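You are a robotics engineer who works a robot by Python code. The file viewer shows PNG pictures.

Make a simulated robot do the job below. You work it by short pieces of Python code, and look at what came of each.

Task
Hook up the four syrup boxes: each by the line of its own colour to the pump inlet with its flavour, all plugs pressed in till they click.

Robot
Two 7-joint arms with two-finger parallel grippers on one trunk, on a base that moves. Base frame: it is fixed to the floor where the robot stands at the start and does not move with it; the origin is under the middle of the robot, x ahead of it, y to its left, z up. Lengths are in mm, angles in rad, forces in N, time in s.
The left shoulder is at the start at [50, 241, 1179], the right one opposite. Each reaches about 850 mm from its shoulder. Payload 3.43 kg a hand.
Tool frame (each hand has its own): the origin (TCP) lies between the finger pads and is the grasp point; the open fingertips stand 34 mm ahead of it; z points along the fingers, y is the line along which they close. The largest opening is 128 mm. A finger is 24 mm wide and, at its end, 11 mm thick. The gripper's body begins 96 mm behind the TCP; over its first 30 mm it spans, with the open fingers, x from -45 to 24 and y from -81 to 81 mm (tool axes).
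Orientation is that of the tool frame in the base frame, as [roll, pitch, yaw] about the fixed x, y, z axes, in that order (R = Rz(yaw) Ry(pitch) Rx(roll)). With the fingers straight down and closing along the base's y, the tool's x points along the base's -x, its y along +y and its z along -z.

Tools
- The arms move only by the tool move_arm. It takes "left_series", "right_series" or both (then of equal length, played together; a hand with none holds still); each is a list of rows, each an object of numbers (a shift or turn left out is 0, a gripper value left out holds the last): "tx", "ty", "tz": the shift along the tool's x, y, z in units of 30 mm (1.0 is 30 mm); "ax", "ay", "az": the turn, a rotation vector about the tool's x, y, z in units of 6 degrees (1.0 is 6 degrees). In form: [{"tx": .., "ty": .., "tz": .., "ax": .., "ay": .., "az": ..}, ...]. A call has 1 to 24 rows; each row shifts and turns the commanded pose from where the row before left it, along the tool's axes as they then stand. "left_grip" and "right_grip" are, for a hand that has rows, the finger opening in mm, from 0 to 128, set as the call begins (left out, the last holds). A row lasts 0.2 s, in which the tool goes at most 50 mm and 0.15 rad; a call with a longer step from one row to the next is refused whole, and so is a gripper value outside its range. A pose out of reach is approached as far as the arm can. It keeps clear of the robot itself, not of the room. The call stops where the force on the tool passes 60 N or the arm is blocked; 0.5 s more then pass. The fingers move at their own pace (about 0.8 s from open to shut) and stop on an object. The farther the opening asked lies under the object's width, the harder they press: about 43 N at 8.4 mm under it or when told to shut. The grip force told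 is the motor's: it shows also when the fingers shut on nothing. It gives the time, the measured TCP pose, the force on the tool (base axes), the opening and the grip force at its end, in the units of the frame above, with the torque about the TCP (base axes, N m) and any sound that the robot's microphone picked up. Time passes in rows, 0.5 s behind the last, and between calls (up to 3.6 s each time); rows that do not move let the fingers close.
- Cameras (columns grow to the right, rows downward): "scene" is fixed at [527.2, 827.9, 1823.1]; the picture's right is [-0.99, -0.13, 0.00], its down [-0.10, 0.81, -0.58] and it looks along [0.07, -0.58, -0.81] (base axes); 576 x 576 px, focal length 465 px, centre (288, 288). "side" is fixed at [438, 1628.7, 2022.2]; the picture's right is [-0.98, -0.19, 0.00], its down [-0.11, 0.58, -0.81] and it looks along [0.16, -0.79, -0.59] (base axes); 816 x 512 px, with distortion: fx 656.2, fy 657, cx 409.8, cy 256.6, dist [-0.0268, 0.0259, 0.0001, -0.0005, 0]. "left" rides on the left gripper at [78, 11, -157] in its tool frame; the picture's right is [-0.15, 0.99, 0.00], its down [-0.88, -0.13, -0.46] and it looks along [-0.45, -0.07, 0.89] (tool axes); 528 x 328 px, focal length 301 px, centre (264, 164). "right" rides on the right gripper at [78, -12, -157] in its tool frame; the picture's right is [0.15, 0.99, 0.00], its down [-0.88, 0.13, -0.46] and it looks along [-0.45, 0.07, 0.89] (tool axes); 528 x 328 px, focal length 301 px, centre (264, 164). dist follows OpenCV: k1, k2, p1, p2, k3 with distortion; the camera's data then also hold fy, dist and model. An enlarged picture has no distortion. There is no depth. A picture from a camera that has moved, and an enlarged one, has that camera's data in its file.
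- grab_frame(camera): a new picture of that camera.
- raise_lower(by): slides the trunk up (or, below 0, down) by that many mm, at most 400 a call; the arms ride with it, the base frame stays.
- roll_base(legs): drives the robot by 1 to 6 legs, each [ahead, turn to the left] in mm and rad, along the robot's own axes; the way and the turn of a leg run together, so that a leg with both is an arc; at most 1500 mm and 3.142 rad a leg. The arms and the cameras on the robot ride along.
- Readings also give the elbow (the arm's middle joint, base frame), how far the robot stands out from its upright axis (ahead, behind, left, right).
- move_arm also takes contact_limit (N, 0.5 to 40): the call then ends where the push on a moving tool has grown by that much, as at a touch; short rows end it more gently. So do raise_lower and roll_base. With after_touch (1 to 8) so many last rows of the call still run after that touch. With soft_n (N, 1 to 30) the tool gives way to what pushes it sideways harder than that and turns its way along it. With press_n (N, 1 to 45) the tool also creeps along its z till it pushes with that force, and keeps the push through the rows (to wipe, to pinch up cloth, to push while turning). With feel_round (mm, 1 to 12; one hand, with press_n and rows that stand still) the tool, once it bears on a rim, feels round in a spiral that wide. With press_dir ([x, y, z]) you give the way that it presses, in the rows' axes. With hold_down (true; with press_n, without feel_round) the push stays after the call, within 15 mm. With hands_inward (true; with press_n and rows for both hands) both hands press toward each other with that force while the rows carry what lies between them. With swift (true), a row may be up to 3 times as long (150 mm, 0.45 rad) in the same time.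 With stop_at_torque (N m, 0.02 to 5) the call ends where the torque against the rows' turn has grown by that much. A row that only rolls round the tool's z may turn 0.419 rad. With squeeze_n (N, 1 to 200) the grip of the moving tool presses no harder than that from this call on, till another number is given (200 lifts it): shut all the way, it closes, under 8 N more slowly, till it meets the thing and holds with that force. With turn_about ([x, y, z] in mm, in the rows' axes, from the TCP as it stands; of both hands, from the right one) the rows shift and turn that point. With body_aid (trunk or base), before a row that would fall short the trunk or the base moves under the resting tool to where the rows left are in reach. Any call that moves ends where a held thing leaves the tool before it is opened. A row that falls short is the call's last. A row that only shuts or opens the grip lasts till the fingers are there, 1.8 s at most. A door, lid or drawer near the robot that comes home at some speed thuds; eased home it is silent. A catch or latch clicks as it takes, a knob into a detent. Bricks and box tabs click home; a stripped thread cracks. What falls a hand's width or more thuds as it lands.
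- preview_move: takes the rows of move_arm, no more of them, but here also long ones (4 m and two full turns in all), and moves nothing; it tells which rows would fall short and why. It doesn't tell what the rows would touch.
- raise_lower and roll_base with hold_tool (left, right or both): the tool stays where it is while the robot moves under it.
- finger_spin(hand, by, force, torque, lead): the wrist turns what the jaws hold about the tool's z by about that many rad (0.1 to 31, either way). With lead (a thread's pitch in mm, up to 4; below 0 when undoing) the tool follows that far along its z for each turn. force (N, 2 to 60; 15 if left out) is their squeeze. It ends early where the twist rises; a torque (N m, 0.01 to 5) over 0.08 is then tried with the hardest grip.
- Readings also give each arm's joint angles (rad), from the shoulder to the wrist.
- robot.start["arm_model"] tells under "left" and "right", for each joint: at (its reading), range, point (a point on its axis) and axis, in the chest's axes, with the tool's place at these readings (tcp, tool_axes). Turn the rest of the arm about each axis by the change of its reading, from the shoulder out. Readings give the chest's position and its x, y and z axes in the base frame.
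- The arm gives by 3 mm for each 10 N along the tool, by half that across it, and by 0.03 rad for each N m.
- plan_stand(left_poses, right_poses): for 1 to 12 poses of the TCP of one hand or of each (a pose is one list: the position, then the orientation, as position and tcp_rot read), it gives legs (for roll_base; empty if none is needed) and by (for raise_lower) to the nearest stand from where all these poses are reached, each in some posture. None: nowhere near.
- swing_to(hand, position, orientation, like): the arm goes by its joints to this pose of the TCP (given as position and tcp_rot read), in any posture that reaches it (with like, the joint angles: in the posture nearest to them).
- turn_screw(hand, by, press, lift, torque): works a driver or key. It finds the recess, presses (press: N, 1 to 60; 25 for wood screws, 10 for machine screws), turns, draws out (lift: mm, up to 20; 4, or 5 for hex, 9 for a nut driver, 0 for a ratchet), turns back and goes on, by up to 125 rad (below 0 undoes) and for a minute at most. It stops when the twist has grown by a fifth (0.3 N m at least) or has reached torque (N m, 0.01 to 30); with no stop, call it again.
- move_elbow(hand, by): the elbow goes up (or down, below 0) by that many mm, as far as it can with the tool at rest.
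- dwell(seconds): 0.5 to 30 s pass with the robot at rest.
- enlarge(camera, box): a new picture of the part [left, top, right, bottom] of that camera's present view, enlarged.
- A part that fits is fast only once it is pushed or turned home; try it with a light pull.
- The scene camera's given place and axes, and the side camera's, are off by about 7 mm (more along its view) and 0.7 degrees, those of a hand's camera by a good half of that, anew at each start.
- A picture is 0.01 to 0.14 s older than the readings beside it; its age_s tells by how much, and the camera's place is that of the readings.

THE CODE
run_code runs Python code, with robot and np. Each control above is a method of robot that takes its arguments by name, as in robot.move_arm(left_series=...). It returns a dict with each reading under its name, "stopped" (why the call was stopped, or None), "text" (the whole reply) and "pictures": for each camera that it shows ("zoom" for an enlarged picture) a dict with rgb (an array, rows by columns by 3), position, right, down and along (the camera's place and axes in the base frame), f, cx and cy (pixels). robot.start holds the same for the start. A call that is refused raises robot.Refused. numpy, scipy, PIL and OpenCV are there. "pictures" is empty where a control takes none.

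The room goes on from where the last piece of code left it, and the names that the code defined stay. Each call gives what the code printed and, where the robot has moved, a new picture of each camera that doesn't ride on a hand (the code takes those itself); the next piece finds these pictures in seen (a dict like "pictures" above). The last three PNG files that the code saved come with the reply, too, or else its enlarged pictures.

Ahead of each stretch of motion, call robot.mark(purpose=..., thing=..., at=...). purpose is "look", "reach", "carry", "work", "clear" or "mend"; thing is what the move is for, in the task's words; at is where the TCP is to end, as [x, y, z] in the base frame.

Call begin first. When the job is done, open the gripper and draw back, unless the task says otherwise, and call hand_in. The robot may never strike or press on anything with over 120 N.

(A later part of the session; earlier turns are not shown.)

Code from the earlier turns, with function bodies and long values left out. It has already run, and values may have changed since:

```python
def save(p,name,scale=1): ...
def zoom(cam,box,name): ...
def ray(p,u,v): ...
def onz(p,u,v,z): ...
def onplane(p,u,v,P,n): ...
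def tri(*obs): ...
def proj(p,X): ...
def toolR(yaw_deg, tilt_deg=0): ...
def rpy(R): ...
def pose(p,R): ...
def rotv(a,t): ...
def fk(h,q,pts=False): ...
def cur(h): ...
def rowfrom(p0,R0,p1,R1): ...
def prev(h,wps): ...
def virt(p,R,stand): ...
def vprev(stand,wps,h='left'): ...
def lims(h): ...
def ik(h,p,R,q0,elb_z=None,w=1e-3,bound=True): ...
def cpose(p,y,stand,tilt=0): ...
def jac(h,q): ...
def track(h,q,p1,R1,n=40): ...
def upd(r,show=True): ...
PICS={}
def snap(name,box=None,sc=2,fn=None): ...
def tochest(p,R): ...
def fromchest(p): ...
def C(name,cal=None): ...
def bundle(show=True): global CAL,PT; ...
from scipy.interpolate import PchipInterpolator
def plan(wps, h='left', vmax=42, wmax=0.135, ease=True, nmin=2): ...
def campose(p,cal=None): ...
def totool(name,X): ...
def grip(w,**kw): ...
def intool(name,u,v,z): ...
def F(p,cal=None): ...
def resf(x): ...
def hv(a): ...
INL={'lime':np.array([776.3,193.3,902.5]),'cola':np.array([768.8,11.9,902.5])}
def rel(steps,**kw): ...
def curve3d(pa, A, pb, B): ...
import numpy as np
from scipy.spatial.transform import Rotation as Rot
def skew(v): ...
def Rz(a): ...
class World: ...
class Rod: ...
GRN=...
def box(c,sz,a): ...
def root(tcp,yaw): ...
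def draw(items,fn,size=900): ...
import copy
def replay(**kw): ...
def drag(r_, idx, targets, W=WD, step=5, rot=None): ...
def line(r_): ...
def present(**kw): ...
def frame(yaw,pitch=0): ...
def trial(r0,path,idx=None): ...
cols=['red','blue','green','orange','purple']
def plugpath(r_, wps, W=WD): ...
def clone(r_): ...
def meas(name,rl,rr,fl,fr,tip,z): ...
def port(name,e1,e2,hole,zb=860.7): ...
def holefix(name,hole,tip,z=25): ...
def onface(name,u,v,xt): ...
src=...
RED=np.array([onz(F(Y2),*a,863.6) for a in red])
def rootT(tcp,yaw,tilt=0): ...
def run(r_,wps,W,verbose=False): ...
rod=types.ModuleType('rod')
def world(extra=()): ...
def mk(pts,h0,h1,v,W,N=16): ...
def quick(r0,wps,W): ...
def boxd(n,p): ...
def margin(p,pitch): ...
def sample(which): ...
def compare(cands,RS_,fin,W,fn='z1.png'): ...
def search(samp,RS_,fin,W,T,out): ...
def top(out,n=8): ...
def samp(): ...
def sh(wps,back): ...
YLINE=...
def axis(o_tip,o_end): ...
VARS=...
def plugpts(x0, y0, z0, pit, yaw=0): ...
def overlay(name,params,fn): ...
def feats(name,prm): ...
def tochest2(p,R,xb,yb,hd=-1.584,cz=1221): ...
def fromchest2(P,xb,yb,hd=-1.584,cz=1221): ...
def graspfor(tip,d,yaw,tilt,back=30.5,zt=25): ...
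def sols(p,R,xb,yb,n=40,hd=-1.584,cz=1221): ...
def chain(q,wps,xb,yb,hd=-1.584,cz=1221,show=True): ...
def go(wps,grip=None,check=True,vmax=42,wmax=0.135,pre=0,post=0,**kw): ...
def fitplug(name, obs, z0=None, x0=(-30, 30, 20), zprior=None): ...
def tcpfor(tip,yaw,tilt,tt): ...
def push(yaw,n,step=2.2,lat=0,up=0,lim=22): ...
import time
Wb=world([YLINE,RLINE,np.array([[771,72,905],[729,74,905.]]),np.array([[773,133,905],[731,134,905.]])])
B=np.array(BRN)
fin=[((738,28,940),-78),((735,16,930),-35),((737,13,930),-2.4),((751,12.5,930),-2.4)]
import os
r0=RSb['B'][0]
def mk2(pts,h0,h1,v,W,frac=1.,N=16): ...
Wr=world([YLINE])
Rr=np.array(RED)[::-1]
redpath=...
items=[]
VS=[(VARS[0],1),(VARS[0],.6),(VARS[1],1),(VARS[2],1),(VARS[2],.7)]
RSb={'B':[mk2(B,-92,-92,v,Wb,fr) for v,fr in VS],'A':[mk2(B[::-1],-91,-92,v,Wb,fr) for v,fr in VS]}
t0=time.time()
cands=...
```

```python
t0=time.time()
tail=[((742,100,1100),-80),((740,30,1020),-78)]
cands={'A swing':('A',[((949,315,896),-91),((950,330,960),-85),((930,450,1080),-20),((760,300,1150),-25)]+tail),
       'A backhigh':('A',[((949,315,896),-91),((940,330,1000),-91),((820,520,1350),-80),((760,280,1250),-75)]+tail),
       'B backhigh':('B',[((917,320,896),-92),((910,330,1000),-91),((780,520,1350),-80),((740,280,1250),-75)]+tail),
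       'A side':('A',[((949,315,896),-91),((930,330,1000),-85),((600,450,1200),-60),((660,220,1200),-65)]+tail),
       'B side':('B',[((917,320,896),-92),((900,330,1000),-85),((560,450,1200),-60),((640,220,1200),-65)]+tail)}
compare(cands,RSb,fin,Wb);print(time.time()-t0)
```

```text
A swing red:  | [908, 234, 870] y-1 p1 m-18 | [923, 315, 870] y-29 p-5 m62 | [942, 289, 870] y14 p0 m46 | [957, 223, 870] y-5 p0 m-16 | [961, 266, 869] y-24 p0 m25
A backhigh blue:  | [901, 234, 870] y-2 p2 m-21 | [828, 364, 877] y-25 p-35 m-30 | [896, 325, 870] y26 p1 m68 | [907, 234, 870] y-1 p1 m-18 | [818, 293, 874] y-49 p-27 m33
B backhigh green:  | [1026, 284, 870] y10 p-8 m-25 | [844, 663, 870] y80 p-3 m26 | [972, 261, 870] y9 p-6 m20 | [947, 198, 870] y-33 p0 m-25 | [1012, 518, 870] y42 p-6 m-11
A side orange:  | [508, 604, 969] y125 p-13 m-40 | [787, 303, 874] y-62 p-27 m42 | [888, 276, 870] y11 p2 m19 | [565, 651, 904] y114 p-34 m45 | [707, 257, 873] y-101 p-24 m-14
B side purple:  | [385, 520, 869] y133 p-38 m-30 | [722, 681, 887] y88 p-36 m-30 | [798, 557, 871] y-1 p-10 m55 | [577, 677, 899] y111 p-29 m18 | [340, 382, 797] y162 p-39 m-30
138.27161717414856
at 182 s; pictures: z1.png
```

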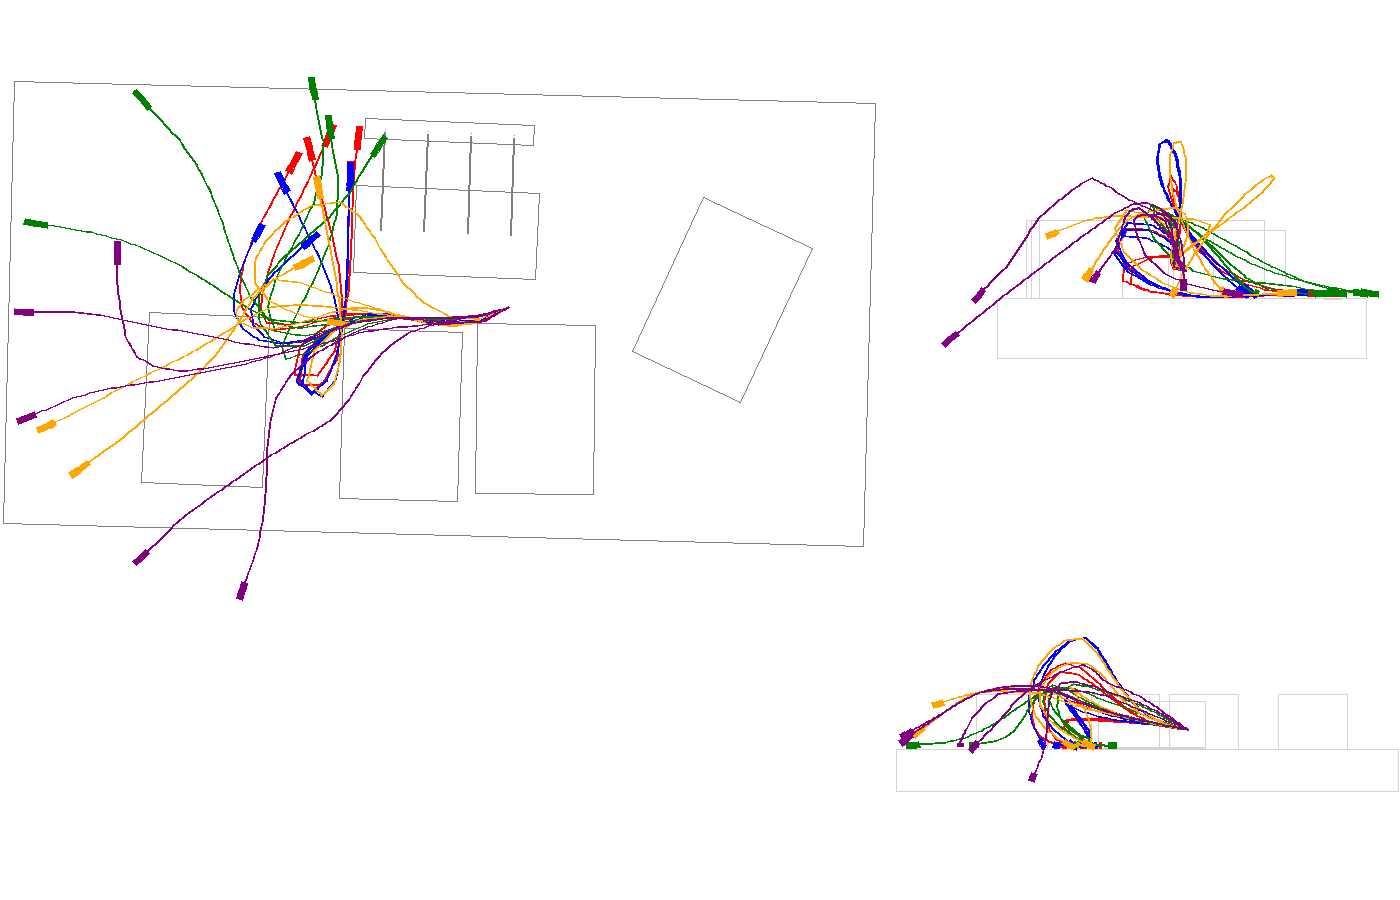

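```python
src2=src.replace("E=.5*s.k*(th**2).sum()","E=.5*s.k*(th**2*s.K).sum()").replace("np.einsum('nij,nj->ni',R,th)+Tq","np.einsum('nij,nj->ni',R,th*s.K)+Tq")
src2=src2.replace("+s.k*np.eye(3*s.n)","+s.k*block_diag(*np.einsum('nij,j,nkj->nik',R,s.K,R))").replace("s.pins=[];","s.pins=[];s.K=np.ones(3);").replace("import numpy as np","import numpy as np\nfrom scipy.linalg import block_diag")
import types,sys
rod2=types.ModuleType('rod2');exec(src2,rod2.__dict__);sys.modules['rod2']=rod2
def mk3(pts,h0,h1,v,N=16):
    v=dict(v);My=v.pop('My');frac=v.pop('fr');kt=v.pop('kt');r_=rod2.Rod(pts,h0,h1,N=N,**v);r_.My=My;r_.x0[2]=870;r_.K=np.array([kt,1,1.])
    for i in range(r_.n):
        w=Rot.from_matrix(r_.rest[i]).as_rotvec();r_.rest[i]=Rot.from_rotvec(w*frac).as_matrix();r_.Q[i]=Rot.from_rotvec(w*(1-frac)).as_matrix()
    return r_
Sc=F(seen['scene']);Sd=F(seen['side'])
now3=curve3d(Sc,[(250,300),(222,330),(221,345),(235,375),(280,420),(318,465)],Sd,[(430,227),(443,232),(425,247),(395,268),(393,277),(410,297),(450,338),(470,378),(474,392)])
fin3=curve3d(Sc,[(215,335),(203,347),(201,358),(230,400),(270,440),(300,476)],Sd,[(402,275),(378,287),(376,292),(395,313),(430,350),(455,392),(460,400)])
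print(now3.round());print(fin3.round())
def cdist(r_,pts):
    P=line(r_);return np.mean([np.linalg.norm(P-p,axis=1).min() for p in pts])
red2=[((657,118,1024),-26),((672,120,1052),-36),((728,144,1046),-72),((738,152,992),-78),((738,151,945),-78),((738,139,932),-35),((740,134,930),-2.4),((754,134,929),-2.4)]
def score(v):
    r_=mk3(Rr,-3.7,-30,v);r1,p1,y1,pt1=quick(r_,redpath,Wr);r2,p2,y2,pt2=quick(r1,red2,Wr)
    s=(cdist(r1,now3[:,:3]),np.linalg.norm(p1-[483,605,875]),cdist(r2,fin3[:,:3]),np.linalg.norm(p2-[508,618,877]))
    return np.round(s),p1.round(),p2.round(),r1,r2
t0=time.time();res=[]
for kt in (1,4):
  for fr in (1,.6):
    for EI,My in ((8500,None),(8500,90),(14000,None)):
        v=dict(EI=float(EI),w=.0006,wp=.2,mu=.6,My=My,fr=fr,kt=kt);o=score(v);res.append((v,o));print(kt,fr,EI,My,*o[:3])
print(time.time()-t0)
```

```text
[[ 720.   93.  712.    0.]
 [ 699.  399. 1058.    0.]
 [ 697.  425. 1046.    0.]
 [ 627.  563. 1223.    0.]
 [ 569.  548. 1022.    0.]
 [ 493.  592.  931.    0.]]
[[ 755.  313.  879.    0.]
 [ 751.  394.  970.    0.]
 [ 737.  441. 1015.    0.]
 [ 667.  515. 1007.    0.]
 [ 585.  568.  967.    0.]
 [ 525.  606.  894.    0.]]
1 1 8500 None [140. 159.  33.  47.] [620. 686. 875.] [544. 648. 877.]
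1 1 8500 90 [197. 238. 100.  76.] [689. 724. 863.] [581. 597. 870.]
1 1 14000 None [114.  64.  32.  50.] [543. 625. 879.] [543. 652. 887.]
1 0.6 8500 None [125. 115.  97.  46.] [563. 687. 876.] [512. 663. 870.]
1 0.6 8500 90 [145. 135.  90.  17.] [602. 668. 875.] [515. 605. 870.]
1 0.6 14000 None [275. 466. 268. 489.] [364. 233. 620.] [354. 180. 724.]
4 1 8500 None [117.  51.  58.  58.] [525. 600. 903.] [551. 658. 873.]
4 1 8500 90 [145.  82.  93.  58.] [565. 605. 878.] [547. 576. 870.]
4 1 14000 None [245. 472. 274. 505.] [388. 157. 757.] [368. 149. 752.]
4 0.6 8500 None [119.  57.  32.  24.] [471. 661. 877.] [489. 632. 878.]
4 0.6 8500 90 [149. 341. 146. 212.] [816. 533. 873.] [697. 714. 870.]
4 0.6 14000 None [272. 471. 261. 521.] [295. 239. 646.] [357. 143. 726.]
81.92031407356262
at 182 s; pictures: none, as the robot has not moved
```

```python
def V(kt,fr,EI,My=None,mu=.6): return dict(EI=float(EI),w=.0006,wp=.2,mu=mu,My=My,fr=fr,kt=kt)
ENS=[V(4,.75,8500),V(4,1,8500),V(1,1,13000),V(1,.9,8500),V(3,.9,8500,130,.8)]
RSb={'B':[mk3(B,-92,-92,v) for v in ENS],'A':[mk3(B[::-1],-91,-92,v) for v in ENS]}
t0=time.time()
cands={'B low':('B',[((917,320,896),-92),((900,320,940),-92),((760,290,1020),-88),((742,150,1025),-82),((740,30,1020),-78)]),
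       'A low':('A',[((949,315,896),-91),((930,315,950),-91),((760,290,1020),-88),((742,150,1025),-82),((740,30,1020),-78)]),
       'A high':('A',[((949,315,896),-91),((930,315,1050),-91),((800,250,1200),-88),((742,100,1180),-82),((740,30,1050),-78)]),
       'A swing':('A',[((949,315,896),-91),((950,330,960),-85),((930,450,1080),-20),((760,300,1150),-25)]+tail),
       'B swing':('B',[((917,320,896),-92),((910,330,960),-85),((860,420,1080),-20),((740,280,1150),-25)]+tail)}
compare(cands,RSb,fin,Wb);print(time.time()-t0)
```

```text
B low red:  | [1082, 226, 870] y-13 p0 m-81 | [984, 222, 871] y-2 p-14 m-18 | [971, 106, 876] y-58 p-7 m-25 | [968, 107, 875] y-60 p2 m-25 | [967, 108, 875] y-60 p0 m-25
A low blue:  | [707, 157, 870] y-87 p-9 m-21 | [875, 236, 869] y-4 p-1 m-21 | [816, 239, 871] y-3 p-16 m-21 | [711, 73, 870] y-85 p2 m-15 | [799, 239, 870] y-3 p-8 m-21
A high green:  | [803, 239, 869] y-3 p-1 m-21 | [912, 233, 870] y-3 p-1 m-15 | [755, 223, 874] y-23 p-28 m-9 | [883, 235, 870] y-1 p2 m-22 | [876, 235, 870] y-3 p-3 m-22
A swing orange:  | [882, 235, 870] y-1 p3 m-22 | [917, 230, 870] y-3 p-1 m-10 | [925, 226, 869] y-4 p0 m-14 | [930, 256, 870] y6 p1 m12 | [877, 235, 870] y-3 p-2 m-22
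B swing purple:  | [1097, 284, 870] y-1 p0 m-96 | [854, 237, 879] y4 p-41 m-30 | [838, 239, 881] y7 p-53 m-30 | [1038, 250, 868] y-3 p-9 m-37 | [1090, 339, 870] y14 p0 m-90
129.89237451553345
at 182 s; pictures: z1.png
```

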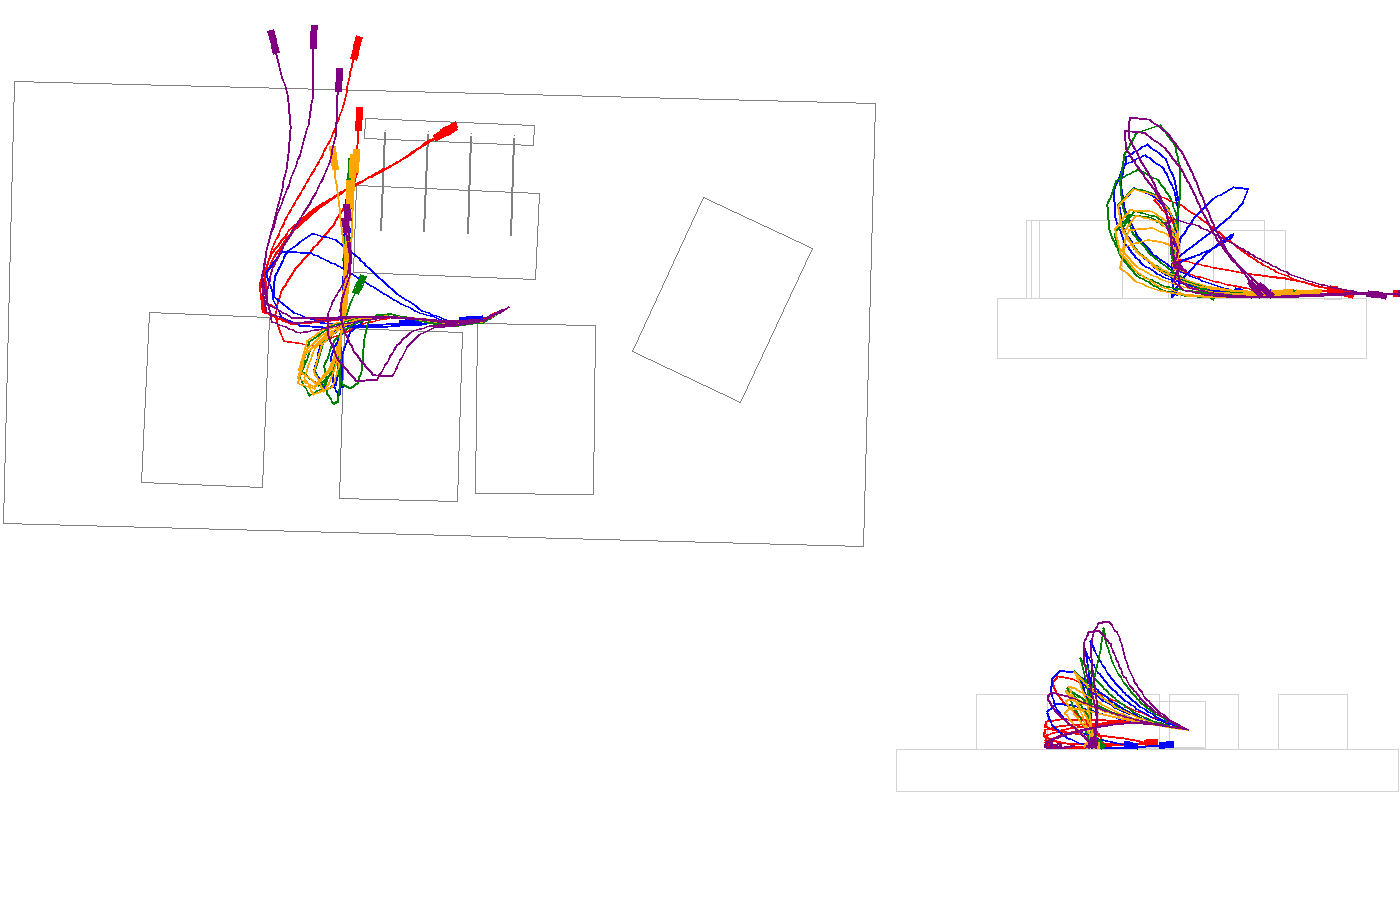

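```python
t0=time.time();items=[]
for tilt,c in zip((0,-30,-55),cols):
    s='tilt %d:'%tilt
    for r0 in RSb['A']:
        r1,p,y,pt=quick(r0,[((949,315,896),-91),((900,330,1200),-91,tilt*.7),((850,330,1600),-91,tilt)],Wb)
        P=line(r1);s+=' | %s y%d p%d low%d'%((p-[850,330,1600]).round().astype(int).tolist(),y,pt,P[:,2].min()-1600);items.append((P-[0,0,400],c))
    print(s)
draw(items,'z1.png');print(time.time()-t0)
```

```text
tilt 0: | [-70, 195, -629] y171 p-71 low-650 | [-96, 177, -561] y-175 p-64 low-582 | [-49, 83, -438] y-108 p-55 low-456 | [-74, 134, -580] y-149 p-68 low-601 | [-87, 184, -592] y-179 p-67 low-613
tilt -30: | [-72, 252, -573] y169 p-70 low-594 | [-100, 218, -490] y-168 p-63 low-510 | [-28, 132, -346] y-98 p-59 low-366 | [-67, 170, -510] y-138 p-68 low-531 | [-90, 235, -531] y-178 p-66 low-551
tilt -55: | [-78, 285, -514] y169 p-70 low-535 | [-85, 175, -348] y-124 p-65 low-369 | [-14, 154, -250] y-91 p-64 low-270 | [-61, 185, -434] y-126 p-69 low-455 | [-102, 253, -460] y-169 p-66 low-481
70.24330353736877
at 182 s; pictures: z1.png
```

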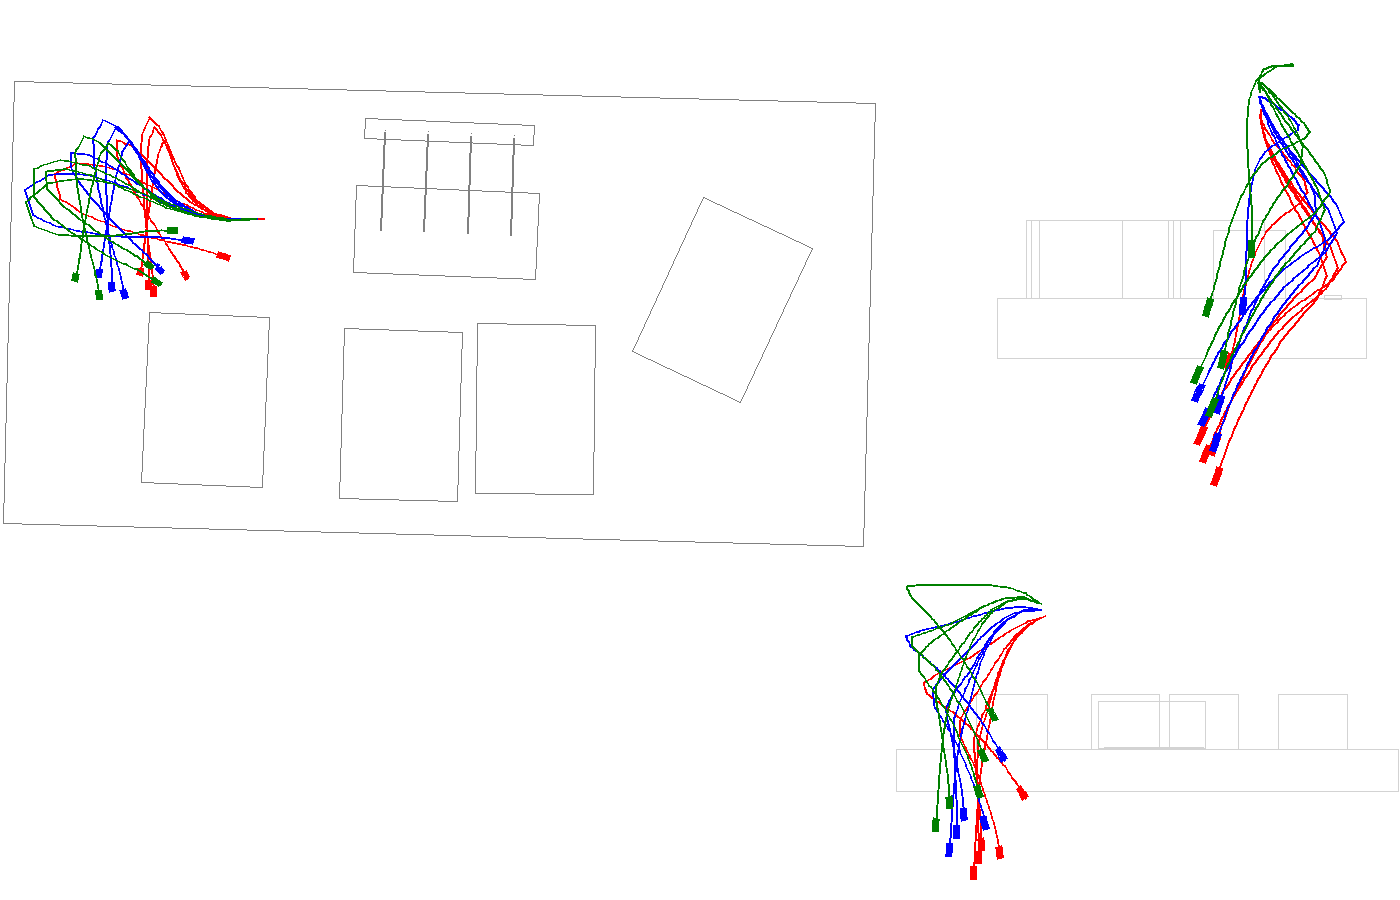

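```python
t0=time.time()
cands={'B1':('B',[((917,320,896),-92),((910,330,1000),-85),((820,480,1400),-10,40),((760,250,1220),-40,20),((742,80,1080),-75),((740,30,1020),-78)]),
       'B2':('B',[((917,320,896),-92),((910,330,1000),-85),((800,400,1400),-20,40),((750,200,1220),-45,20),((742,80,1080),-75),((740,30,1020),-78)]),
       'B3':('B',[((917,320,896),-92),((910,330,1000),-85),((780,480,1300),-20,20),((740,250,1180),-45,10),((742,80,1080),-75),((740,30,1020),-78)]),
       'B4':('B',[((917,320,896),-92),((910,330,1000),-85),((690,450,1280),-50,10),((700,220,1180),-60,5),((742,80,1080),-75),((740,30,1020),-78)]),
       'A1':('A',[((949,315,896),-91),((940,330,1000),-95),((760,480,1350),-140,0),((740,250,1200),-110,0),((742,80,1080),-82),((740,30,1020),-78)])}
compare(cands,RSb,fin,Wb);print(time.time()-t0)
```

```text
B1 red:  | [953, 628, 870] y74 p1 m47 | [840, 607, 869] y87 p0 m82 | [1005, 209, 871] y-5 p-12 m-9 | [1032, 265, 869] y-1 p-11 m-32 | [937, 220, 872] y-12 p-15 m-20
B2 blue:  | [1095, 305, 870] y2 p0 m-94 | [948, 211, 873] y-19 p-11 m-25 | [952, 223, 871] y-6 p-13 m-17 | [1030, 236, 869] y-7 p-11 m-30 | [1011, 274, 871] y2 p-11 m-10
B3 green:  | [1013, 477, 871] y36 p-11 m-12 | [676, 659, 910] y99 p-30 m35 | [636, 675, 936] y102 p-16 m-40 | [1013, 437, 870] y34 p-5 m-13 | [731, 680, 910] y89 p-30 m12
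B4 orange:  | [901, 596, 871] y70 p-10 m91 | [652, 654, 913] y102 p-30 m40 | [618, 659, 944] y103 p-15 m-40 | [710, 681, 907] y93 p-30 m12 | [683, 681, 908] y96 p-30 m12
A1 purple:  | [709, 552, 875] y110 p-28 m6 | [710, 575, 872] y103 p-18 m29 | [878, 235, 870] y-3 p-5 m-21 | [689, 566, 870] y123 p-7 m19 | [647, 602, 870] y131 p-3 m53
182.12683629989624
at 182 s; pictures: z1.png
```

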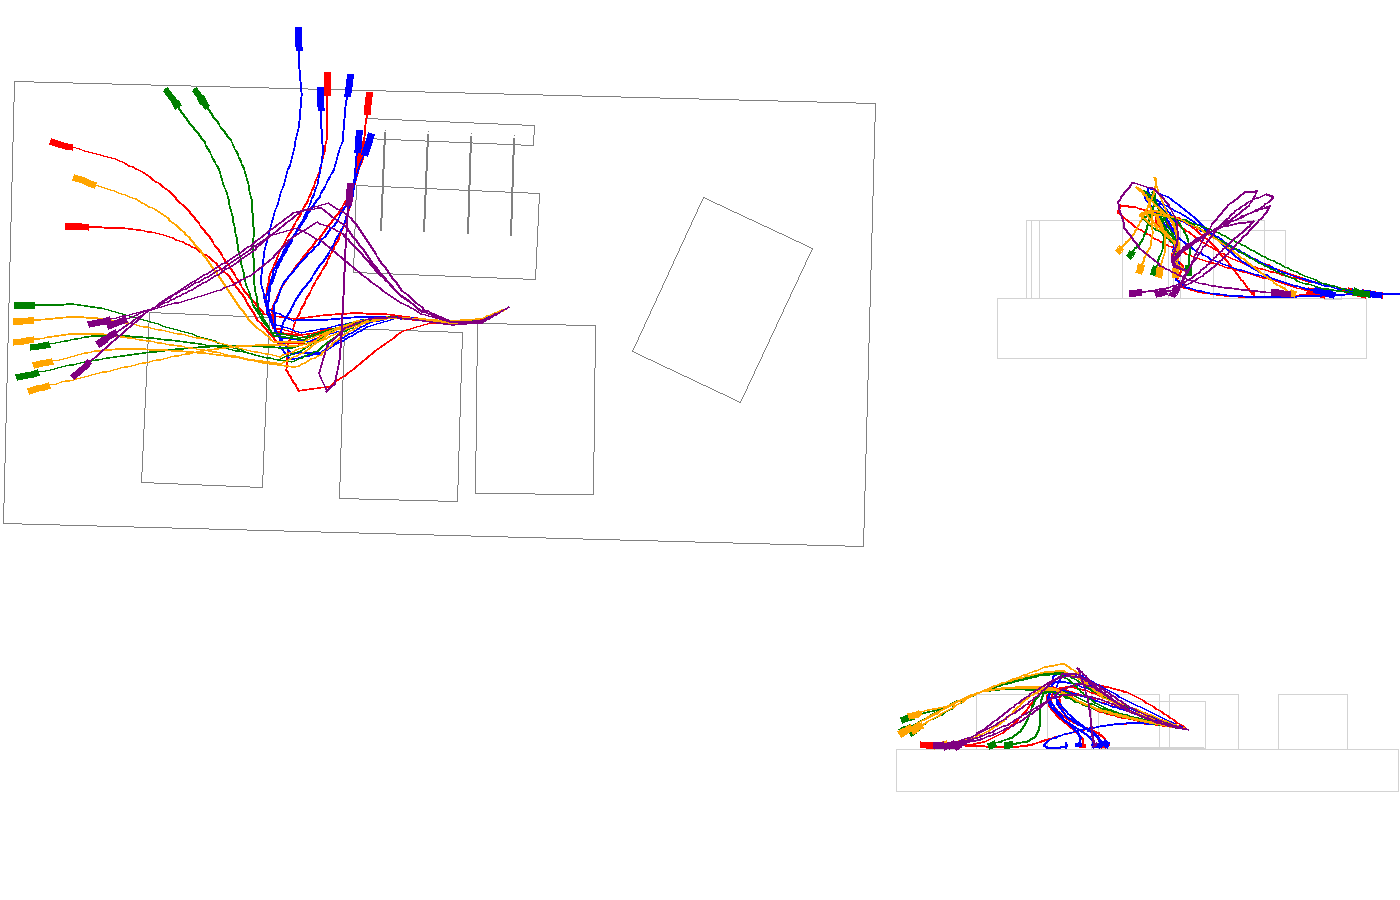

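```python
print('cola rear-left',onz(C('f3'),62,378,990),'lemon rear-right',onz(C('f3'),163,301,990),'lemon rear edge',onz(C('f3'),1056,171,990))
print('cola rear edge',onz(C('g5'),613,0,990),onz(C('g5'),704,212,990),'front-left',onz(C('g5'),219,192,990),'front-right',onz(C('g5'),404,346,990))
print('cola e4',onz(C('e4'),316,496,990),onz(C('g0'),822,310,990),onz(C('g0'),780,290,990))
print('cola inlet',onz(C('f3'),213,420,904),'lime inlet',onz(C('f3'),718,351,904),INL)
def run(r0,wps,W):
    r_=copy.deepcopy(r0);out=[]
    for w_ in wps:
        r_.move(W,*rootT(*w_),step=9,iters=6);M=r_.R[0]@(r_.k*r_.K*r_.th[0]);R=toolR(w_[1],w_[2] if len(w_)>2 else 0)
        out.append((R.T@M).round())
    return r_,out
for nm in ('B4','A1'):
  for r0 in RSb[cands[nm][0]][:4]:
    r1,o=run(r0,cands[nm][1]+fin,Wb);print(nm,[x.tolist() for x in o[-4:]])
```

```text
cola rear-left [703.47  52.6  990.  ] lemon rear-right [692.8   77.15 990.  ] lemon rear edge [698.88 223.4  990.  ]
cola rear edge [704.92  28.2  990.  ] [ 697.56 -115.77  990.  ] front-left [469.33  60.82 990.  ] front-right [ 462.02 -105.9   990.  ]
cola e4 [ 696.3  -115.87  990.  ] [703.52  52.02 990.  ] [693.49  77.2  990.  ]
cola inlet [767.82  12.05 904.  ] lime inlet [774.92 192.72 904.  ] {'lime': array([776.3, 193.3, 905. ]), 'cola': array([768.8,  11.9, 905. ]), 'lemon': array([771.3 ,  72.37, 905.  ]), 'cherry': array([773.8 , 132.83, 905.  ])}
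B4 [[18.0, 28.0, 16.0], [11.0, 43.0, 142.0], [8.0, 55.0, 263.0], [9.0, 47.0, 208.0]]
B4 [[35.0, 58.0, 14.0], [26.0, 85.0, 131.0], [15.0, 107.0, 251.0], [19.0, 93.0, 197.0]]
B4 [[37.0, 67.0, 24.0], [40.0, 97.0, 204.0], [38.0, 126.0, 390.0], [38.0, 109.0, 310.0]]
B4 [[8.0, 28.0, 19.0], [10.0, 39.0, 148.0], [11.0, 48.0, 265.0], [9.0, 41.0, 211.0]]
A1 [[-25.0, 66.0, 51.0], [-34.0, 36.0, 142.0], [-17.0, 22.0, 271.0], [-26.0, 23.0, 214.0]]
A1 [[-36.0, 57.0, 47.0], [-41.0, 24.0, 139.0], [-18.0, 9.0, 271.0], [-27.0, 8.0, 213.0]]
A1 [[-16.0, 58.0, -6.0], [-15.0, 65.0, 193.0], [-17.0, 62.0, 388.0], [-19.0, 54.0, 314.0]]
A1 [[-23.0, 61.0, 38.0], [-27.0, 43.0, 133.0], [-28.0, 27.0, 267.0], [-26.0, 22.0, 208.0]]
at 182 s; pictures: none, as the robot has not moved
```

```python
print(np.array(GRN).round())
pS=zoom('scene',[130,110,270,250],'s1.png');pD=zoom('side',[300,140,440,240],'s2.png')
print([(k,v['tcp'].round().tolist()) for k,v in PICS.items() if v['f']<400])
```

```text
[[ 936.  -99.  862.]
 [ 933. -130.  862.]
 [ 927. -161.  862.]
 [ 914. -204.  862.]
 [ 902. -247.  862.]
 [ 892. -282.  862.]
 [ 927. -391.  862.]
 [ 943. -381.  862.]
 [ 960. -352.  862.]
 [ 969. -308.  862.]
 [ 972. -241.  862.]
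 [ 972. -178.  862.]
 [ 971. -119.  862.]]
[('a0', [417.0, 241.0, 1314.0]), ('a1', [804.0, 299.0, 1090.0]), ('a2', [788.0, 296.0, 960.0]), ('L0', [213.0, 218.0, 1271.0]), ('b1', [736.0, 126.0, 940.0]), ('b2', [740.0, 74.0, 929.0]), ('c1', [844.0, 288.0, 950.0]), ('c3', [753.0, 350.0, 1103.0]), ('c4', [670.0, 229.0, 1029.0]), ('c5', [669.0, 229.0, 1028.0]), ('d1', [562.0, -2.0, 1124.0]), ('d2', [592.0, 144.0, 1065.0]), ('d4', [579.0, 85.0, 1087.0]), ('d6', [406.0, 113.0, 963.0]), ('e0', [640.0, 191.0, 1112.0]), ('e1', [641.0, 273.0, 1112.0]), ('e4', [626.0, 110.0, 1123.0]), ('e5', [741.0, 136.0, 977.0]), ('e6', [664.0, 116.0, 1036.0]), ('r_now_full', [664.0, 116.0, 1036.0]), ('f1', [738.0, 152.0, 992.0]), ('f2', [738.0, 139.0, 933.0]), ('f3', [740.0, 139.0, 929.0]), ('g0', [637.0, 200.0, 1125.0]), ('g5', [660.0, 37.0, 1171.0]), ('g6', [662.0, -152.0, 1170.0]), ('g7', [569.0, -205.0, 925.0])]
at 182 s; pictures: s1.png, s2.png
```

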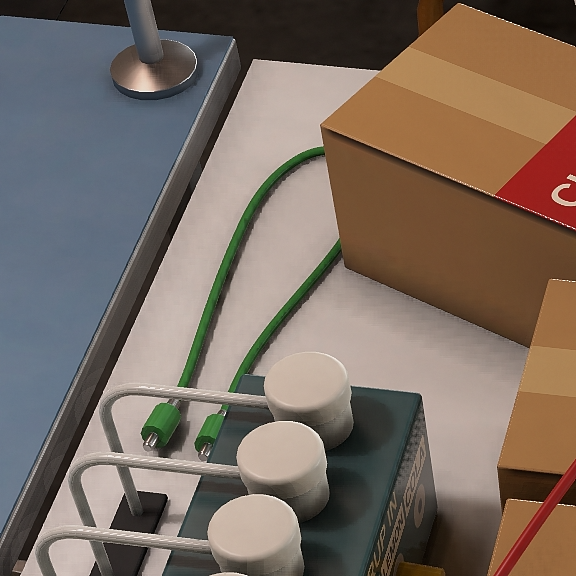

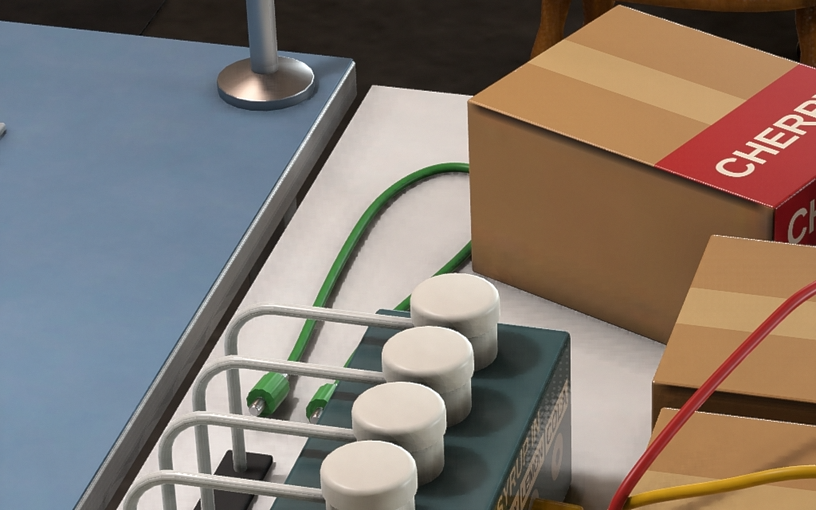

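```python
G=np.vstack([np.array(GRN)[:6],[[884,-320,862],[881,-355,862],[890,-382,862],[907,-393,862]],np.array(GRN)[6:]])
print(np.linalg.norm(np.diff(G,axis=0),axis=1).sum())
RSg={'B':[mk3(G,85,88,v) for v in ENS],'A':[mk3(G[::-1],88,85,v) for v in ENS]}
fing=[((742,177,945),78),((741,190,930),35),((743,194,930),-2.4),((757,194,930),-2.4)]
tailg=[((745,120,1100),75),((745,175,1020),78)]
t0=time.time()
candg={'B low':('B',[((937,-77,896),85),((920,-80,960),85),((770,-70,1030),82),((745,50,1040),80)]+tailg),
       'A high':('A',[((973,-84,896),88),((950,-90,1050),88),((800,-50,1200),85)]+tailg),
       'B4':('B',[((937,-77,896),85),((925,-100,1000),80),((720,-230,1280),50,10),((720,-20,1180),60,5)]+tailg),
       'B4s':('B',[((937,-77,896),85),((915,-90,1020),80),((720,-130,1300),55,10),((720,0,1220),60,5)]+tailg),
       'A1':('A',[((973,-84,896),88),((955,-100,1000),95),((760,-230,1350),140,0),((745,-40,1200),110,0)]+tailg)}
compare(candg,RSg,fing,Wb);print(time.time()-t0)
```

```text
618.5234954640837
B low red:  | [1039, -22, 869] y13 p3 m-38 | [1037, 1, 830] y63 p-55 m-30 | [964, 81, 876] y57 p-8 m-25 | [1037, -15, 810] y76 p-61 m-30 | [1036, -160, 746] y-97 p-75 m-30
A high blue:  | [778, -36, 883] y-7 p-57 m-30 | [759, 75, 880] y65 p-48 m-30 | [761, 92, 877] y77 p-38 m-30 | [709, 202, 869] y93 p0 m-21 | [716, 46, 876] y85 p-36 m-30
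B4 green:  | [1031, -167, 840] y-46 p-59 m-30 | [637, -160, 873] y-143 p-21 m-5 | [764, 138, 872] y86 p-19 m-22 | [940, 2, 873] y32 p-11 m-25 | [1036, -9, 844] y58 p-43 m-30
B4s orange:  | [1033, -119, 838] y1 p-68 m-30 | [868, -68, 873] y20 p-24 m7 | [757, -9, 884] y105 p-69 m-30 | [857, -58, 872] y25 p-18 m-2 | [1036, -75, 815] y55 p-74 m-30
A1 purple:  | [711, -167, 881] y-39 p-48 m-30 | [730, -84, 879] y-88 p-41 m-30 | [730, 217, 871] y89 p-9 m0 | [739, -76, 881] y-78 p-50 m-30 | [670, -145, 881] y-139 p-50 m-30
155.08970546722412
at 182 s; pictures: z1.png
```

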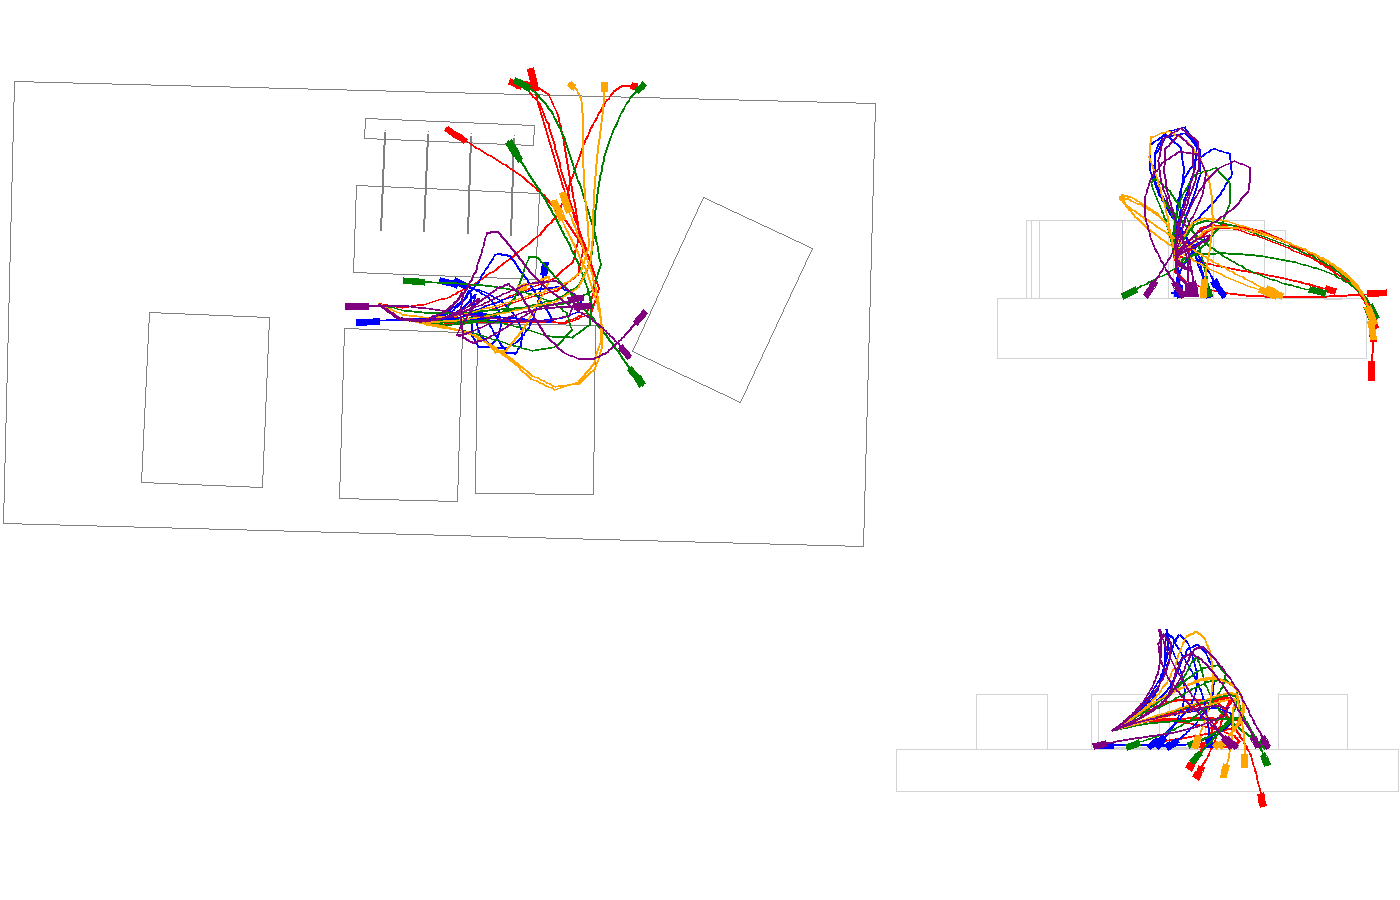

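```python
def toolR(yaw_deg,tilt_deg=0,roll_deg=0):
    # roll>0: about the heading, the wrist leans to the right of the heading
    a=np.radians(yaw_deg);t=np.radians(tilt_deg)
    h=np.array([np.cos(a),np.sin(a),0]);up=np.array([0,0,1.])
    z=h*np.sin(t)-up*np.cos(t); y=np.cross(up,h); x=np.cross(y,z)
    R=np.column_stack([x,y,z])
    return Rot.from_rotvec(-x*np.radians(roll_deg)).as_matrix()@R
def rootT(tcp,yaw,tilt=0,roll=0):
    R=toolR(yaw,tilt,roll);return np.array(tcp,float)+R@np.array([23,0,25.]),R@np.diag([1,-1,-1.])
print(toolR(90,0,-60)[:,2])
def trace(r0,wps,W):
    r_=copy.deepcopy(r0);s=''
    for w_ in wps:
        r_.move(W,*rootT(*w_),step=9,iters=6);P2=r_.P();d=P2[-1]-P2[-5]
        s+=' %s y%d p%d |'%(P2[-3].round().astype(int).tolist(),np.degrees(np.arctan2(d[1],d[0])),np.degrees(np.arcsin(np.clip(d[2]/42,-1,1))))
    return r_,s
t0=time.time();items=[]
pa=[((973,-84,896),88),((950,-90,1050),88,0,-15),((820,-80,1500),90,0,-65),((690,120,1540),90,0,-70),((690,160,1250),85,0,-30),((745,177,1020),78)]+fing
for r0,c in zip(RSg['A'],cols):
    r1,s=trace(r0,pa,Wb);print(c,'|'.join(s.split('|')[2:6]+s.split('|')[-2:]));items.append((line(r1),c))
draw(items,'z1.png');print(time.time()-t0)
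```

```text
[ 0.87 -0.   -0.5 ]
red  [798, -187, 1002] y117 p-74 | [680, 11, 1046] y112 p-74 | [638, 65, 992] y95 p-61 | [637, 65, 991] y92 p-60 | [635, 66, 990] y99 p-63 |
blue  [799, -150, 1072] y108 p-66 | [681, 48, 1115] y104 p-67 | [639, 66, 994] y105 p-62 | [631, 68, 995] y153 p-2 | [528, 73, 941] y178 p-24 |
green  [827, -131, 1145] y92 p-56 | [702, 67, 1187] y92 p-56 | [671, 126, 1008] y85 p-38 | [666, 185, 1000] y93 p3 | [543, 136, 1000] y111 p0 |
orange  [819, -160, 1041] y101 p-70 | [696, 36, 1085] y98 p-70 | [676, 64, 996] y84 p-61 | [676, 65, 992] y136 p-48 | [575, 71, 922] y174 p-39 |
purple  [799, -164, 1041] y110 p-69 | [680, 33, 1085] y106 p-70 | [643, 66, 993] y105 p-63 | [643, 66, 991] y141 p-42 | [608, 69, 978] y165 p-35 |
43.79645609855652
at 182 s; pictures: z1.png
```

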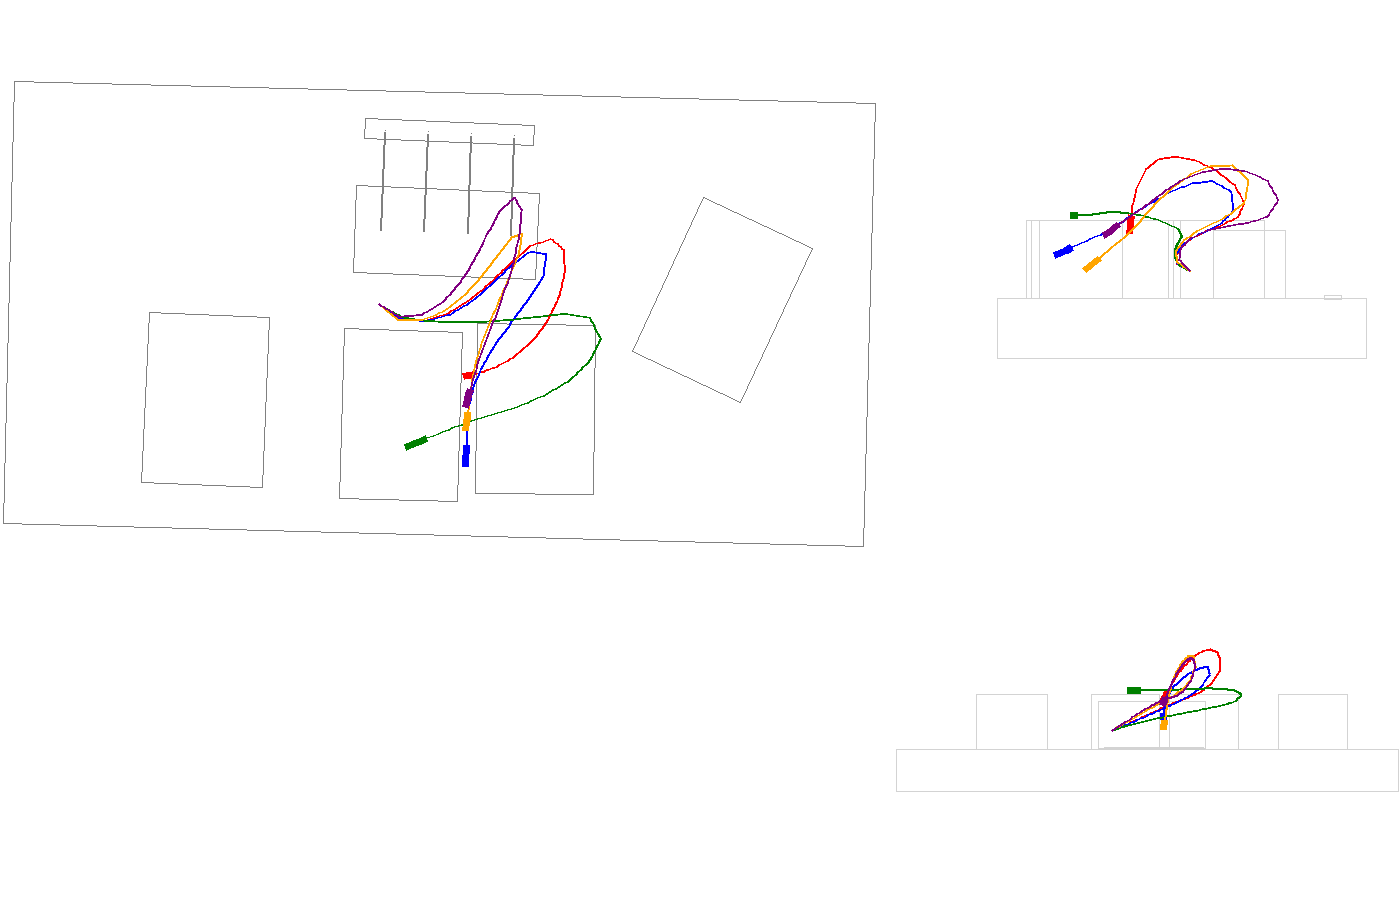

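```python
t0=time.time();items=[]
def pa(y): return [((973,-84,896),88),((950,-90,1050),88,0,-15),((820,-80,1520),90,0,-70),((680,y,1550),90,0,-70),((690,y,1250),85,0,-30),((745,185,1020),78)]
candg={'land220':('A',pa(220)),
       'C1':('B',[((937,-77,896),85),((900,-100,1050),90),((620,-250,1250),130),((680,0,1200),100)]+tailg),
       'C2':('A',[((973,-84,896),88),((930,-100,1050),90),((620,-250,1250),130),((680,0,1200),100)]+tailg),
       'C3':('B',[((937,-77,896),85),((900,-130,1100),80),((650,-330,1350),40),((680,-50,1250),55)]+tailg)}
compare(candg,RSg,fing,Wb);print(time.time()-t0)
```

```text
land220 red:  | [473, 72, 997] y132 p0 m-20 | [645, 245, 1000] y95 p4 m-10 | [656, 252, 1000] y92 p4 m-16 | [627, 244, 1000] y94 p4 m-8 | [582, 227, 1000] y106 p4 m10
C1 blue:  | [1032, -139, 839] y-16 p-67 m-30 | [876, -56, 873] y23 p-23 m-5 | [882, -66, 873] y18 p-23 m5 | [1032, -97, 849] y17 p-60 m-30 | [1033, -89, 841] y37 p-59 m-30
C2 green:  | [433, -116, 870] y-173 p0 m5 | [828, -54, 878] y-21 p-39 m-30 | [755, -10, 886] y-24 p-71 m-30 | [734, -54, 886] y-71 p-62 m-30 | [557, -160, 882] y-149 p-43 m-30
C3 orange:  | [588, -330, 873] y-103 p-20 m-8 | [515, -286, 874] y-94 p-27 m53 | [538, -248, 875] y-95 p-29 m46 | [588, -306, 873] y-96 p-23 m-22 | [587, -321, 873] y-101 p-22 m-15
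158.59080958366394
at 182 s; pictures: z1.png
```

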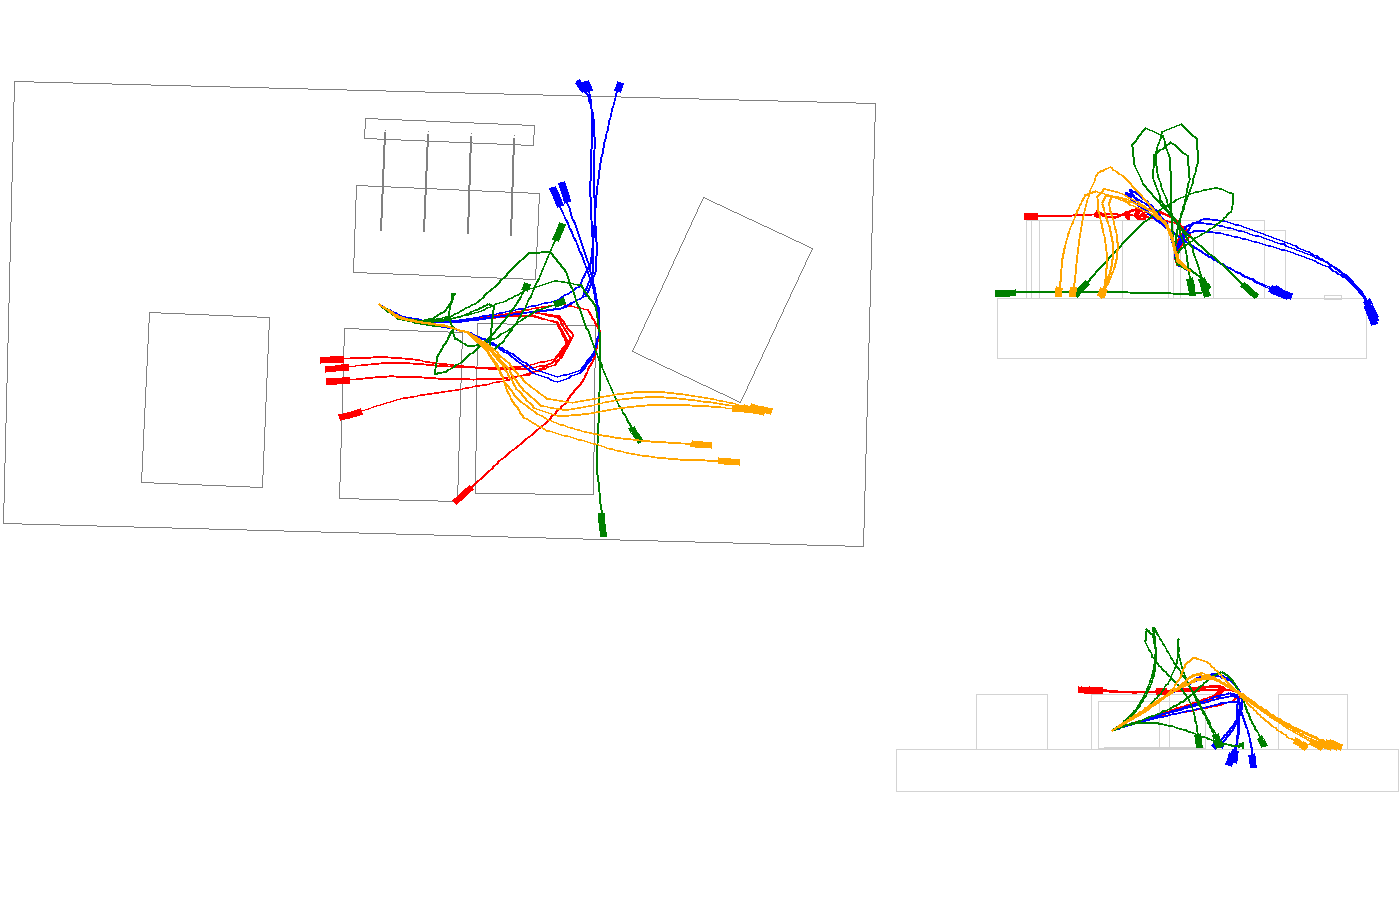

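```python
def plan(wps,h='left',vmax=42,wmax=0.135,ease=True,nmin=2,start=None):
    p0,R0=cur(h) if start is None else start
    Rs=[R0]+[w[1] if isinstance(w[1],np.ndarray) else toolR(*w[1:]) for w in wps]
    Ps=np.array([p0]+[w[0] for w in wps],float)
    dl=[max(np.linalg.norm(Ps[i+1]-Ps[i])/vmax,Rot.from_matrix(Rs[i].T@Rs[i+1]).magnitude()/wmax,1e-3) for i in range(len(wps))]
    s=np.r_[0,np.cumsum(dl)]
    f=PchipInterpolator(s,Ps,axis=0) if len(wps)>1 else (lambda t: Ps[0]+(Ps[1]-Ps[0])*t/s[-1])
    def Rat(t):
        i=min(np.searchsorted(s,t,side='right')-1,len(wps)-1);a=(t-s[i])/(s[i+1]-s[i])
        return Rs[i]@Rot.from_rotvec(a*Rot.from_matrix(Rs[i].T@Rs[i+1]).as_rotvec()).as_matrix()
    tt=np.linspace(0,s[-1],400);PP=np.array([f(t) for t in tt])
    wr=np.array([Rot.from_matrix(Rat(tt[i]).T@Rat(tt[i+1])).magnitude() for i in range(399)])
    ss=np.r_[0,np.cumsum(np.maximum(np.maximum(np.linalg.norm(np.diff(PP,axis=0),axis=1)/vmax,wr/wmax),1e-9))]
    n=max(nmin,int(np.ceil(ss[-1]+(1.2 if ease else 0))))
    w=np.ones(n)
    if ease and n>=3: w[0]=0.5;w[-1]=0.35
    ts=np.interp(np.cumsum(w)/w.sum()*ss[-1],ss,tt)
    rows=[];p,R=p0,R0;pts=[]
    for t in ts:
        p1,R1=np.array(f(t)),Rat(t);rows.append(rowfrom(p,R,p1,R1));p,R=p1,R1;pts.append(p1)
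    return rows,np.array(pts)
robot.mark(purpose='clear',thing='red plug in the cherry box',at=[770,-135,1110])
r=go([((600,-218,965),-25,22),((606,-212,1060),-15,15),((690,-170,1110),25,6),((770,-135,1110),62,0)],grip=30,pre=1)
pS=zoom('scene',[200,150,360,310],'s1.png');pD=zoom('side',[370,150,530,280],'s2.png');snap('h0',None,2,'h1.png')
```

```text
t 187.0 stop None L [766.0, -134.6, 1108.1] [3.136, 0.012, -2.056] F [-0.3, 0.7, 0.2] Tq [-0.01, 0.02, -0.02] w 29.6 0.1
   q [-0.775, 2.182, 0.463, 0.902, 2.149, -1.55, 2.334] elb [654.5, 142.2, 1342.6] base [165.1, 329.9, -1.56] chest [161.8, 329.1, 1224.2]
   * left joints allow a turn about the tool's z of [5.411, -0.698]
   * stops so far 1
at 187 s; pictures: scene, side, s1.png, s2.png, h1.png
```

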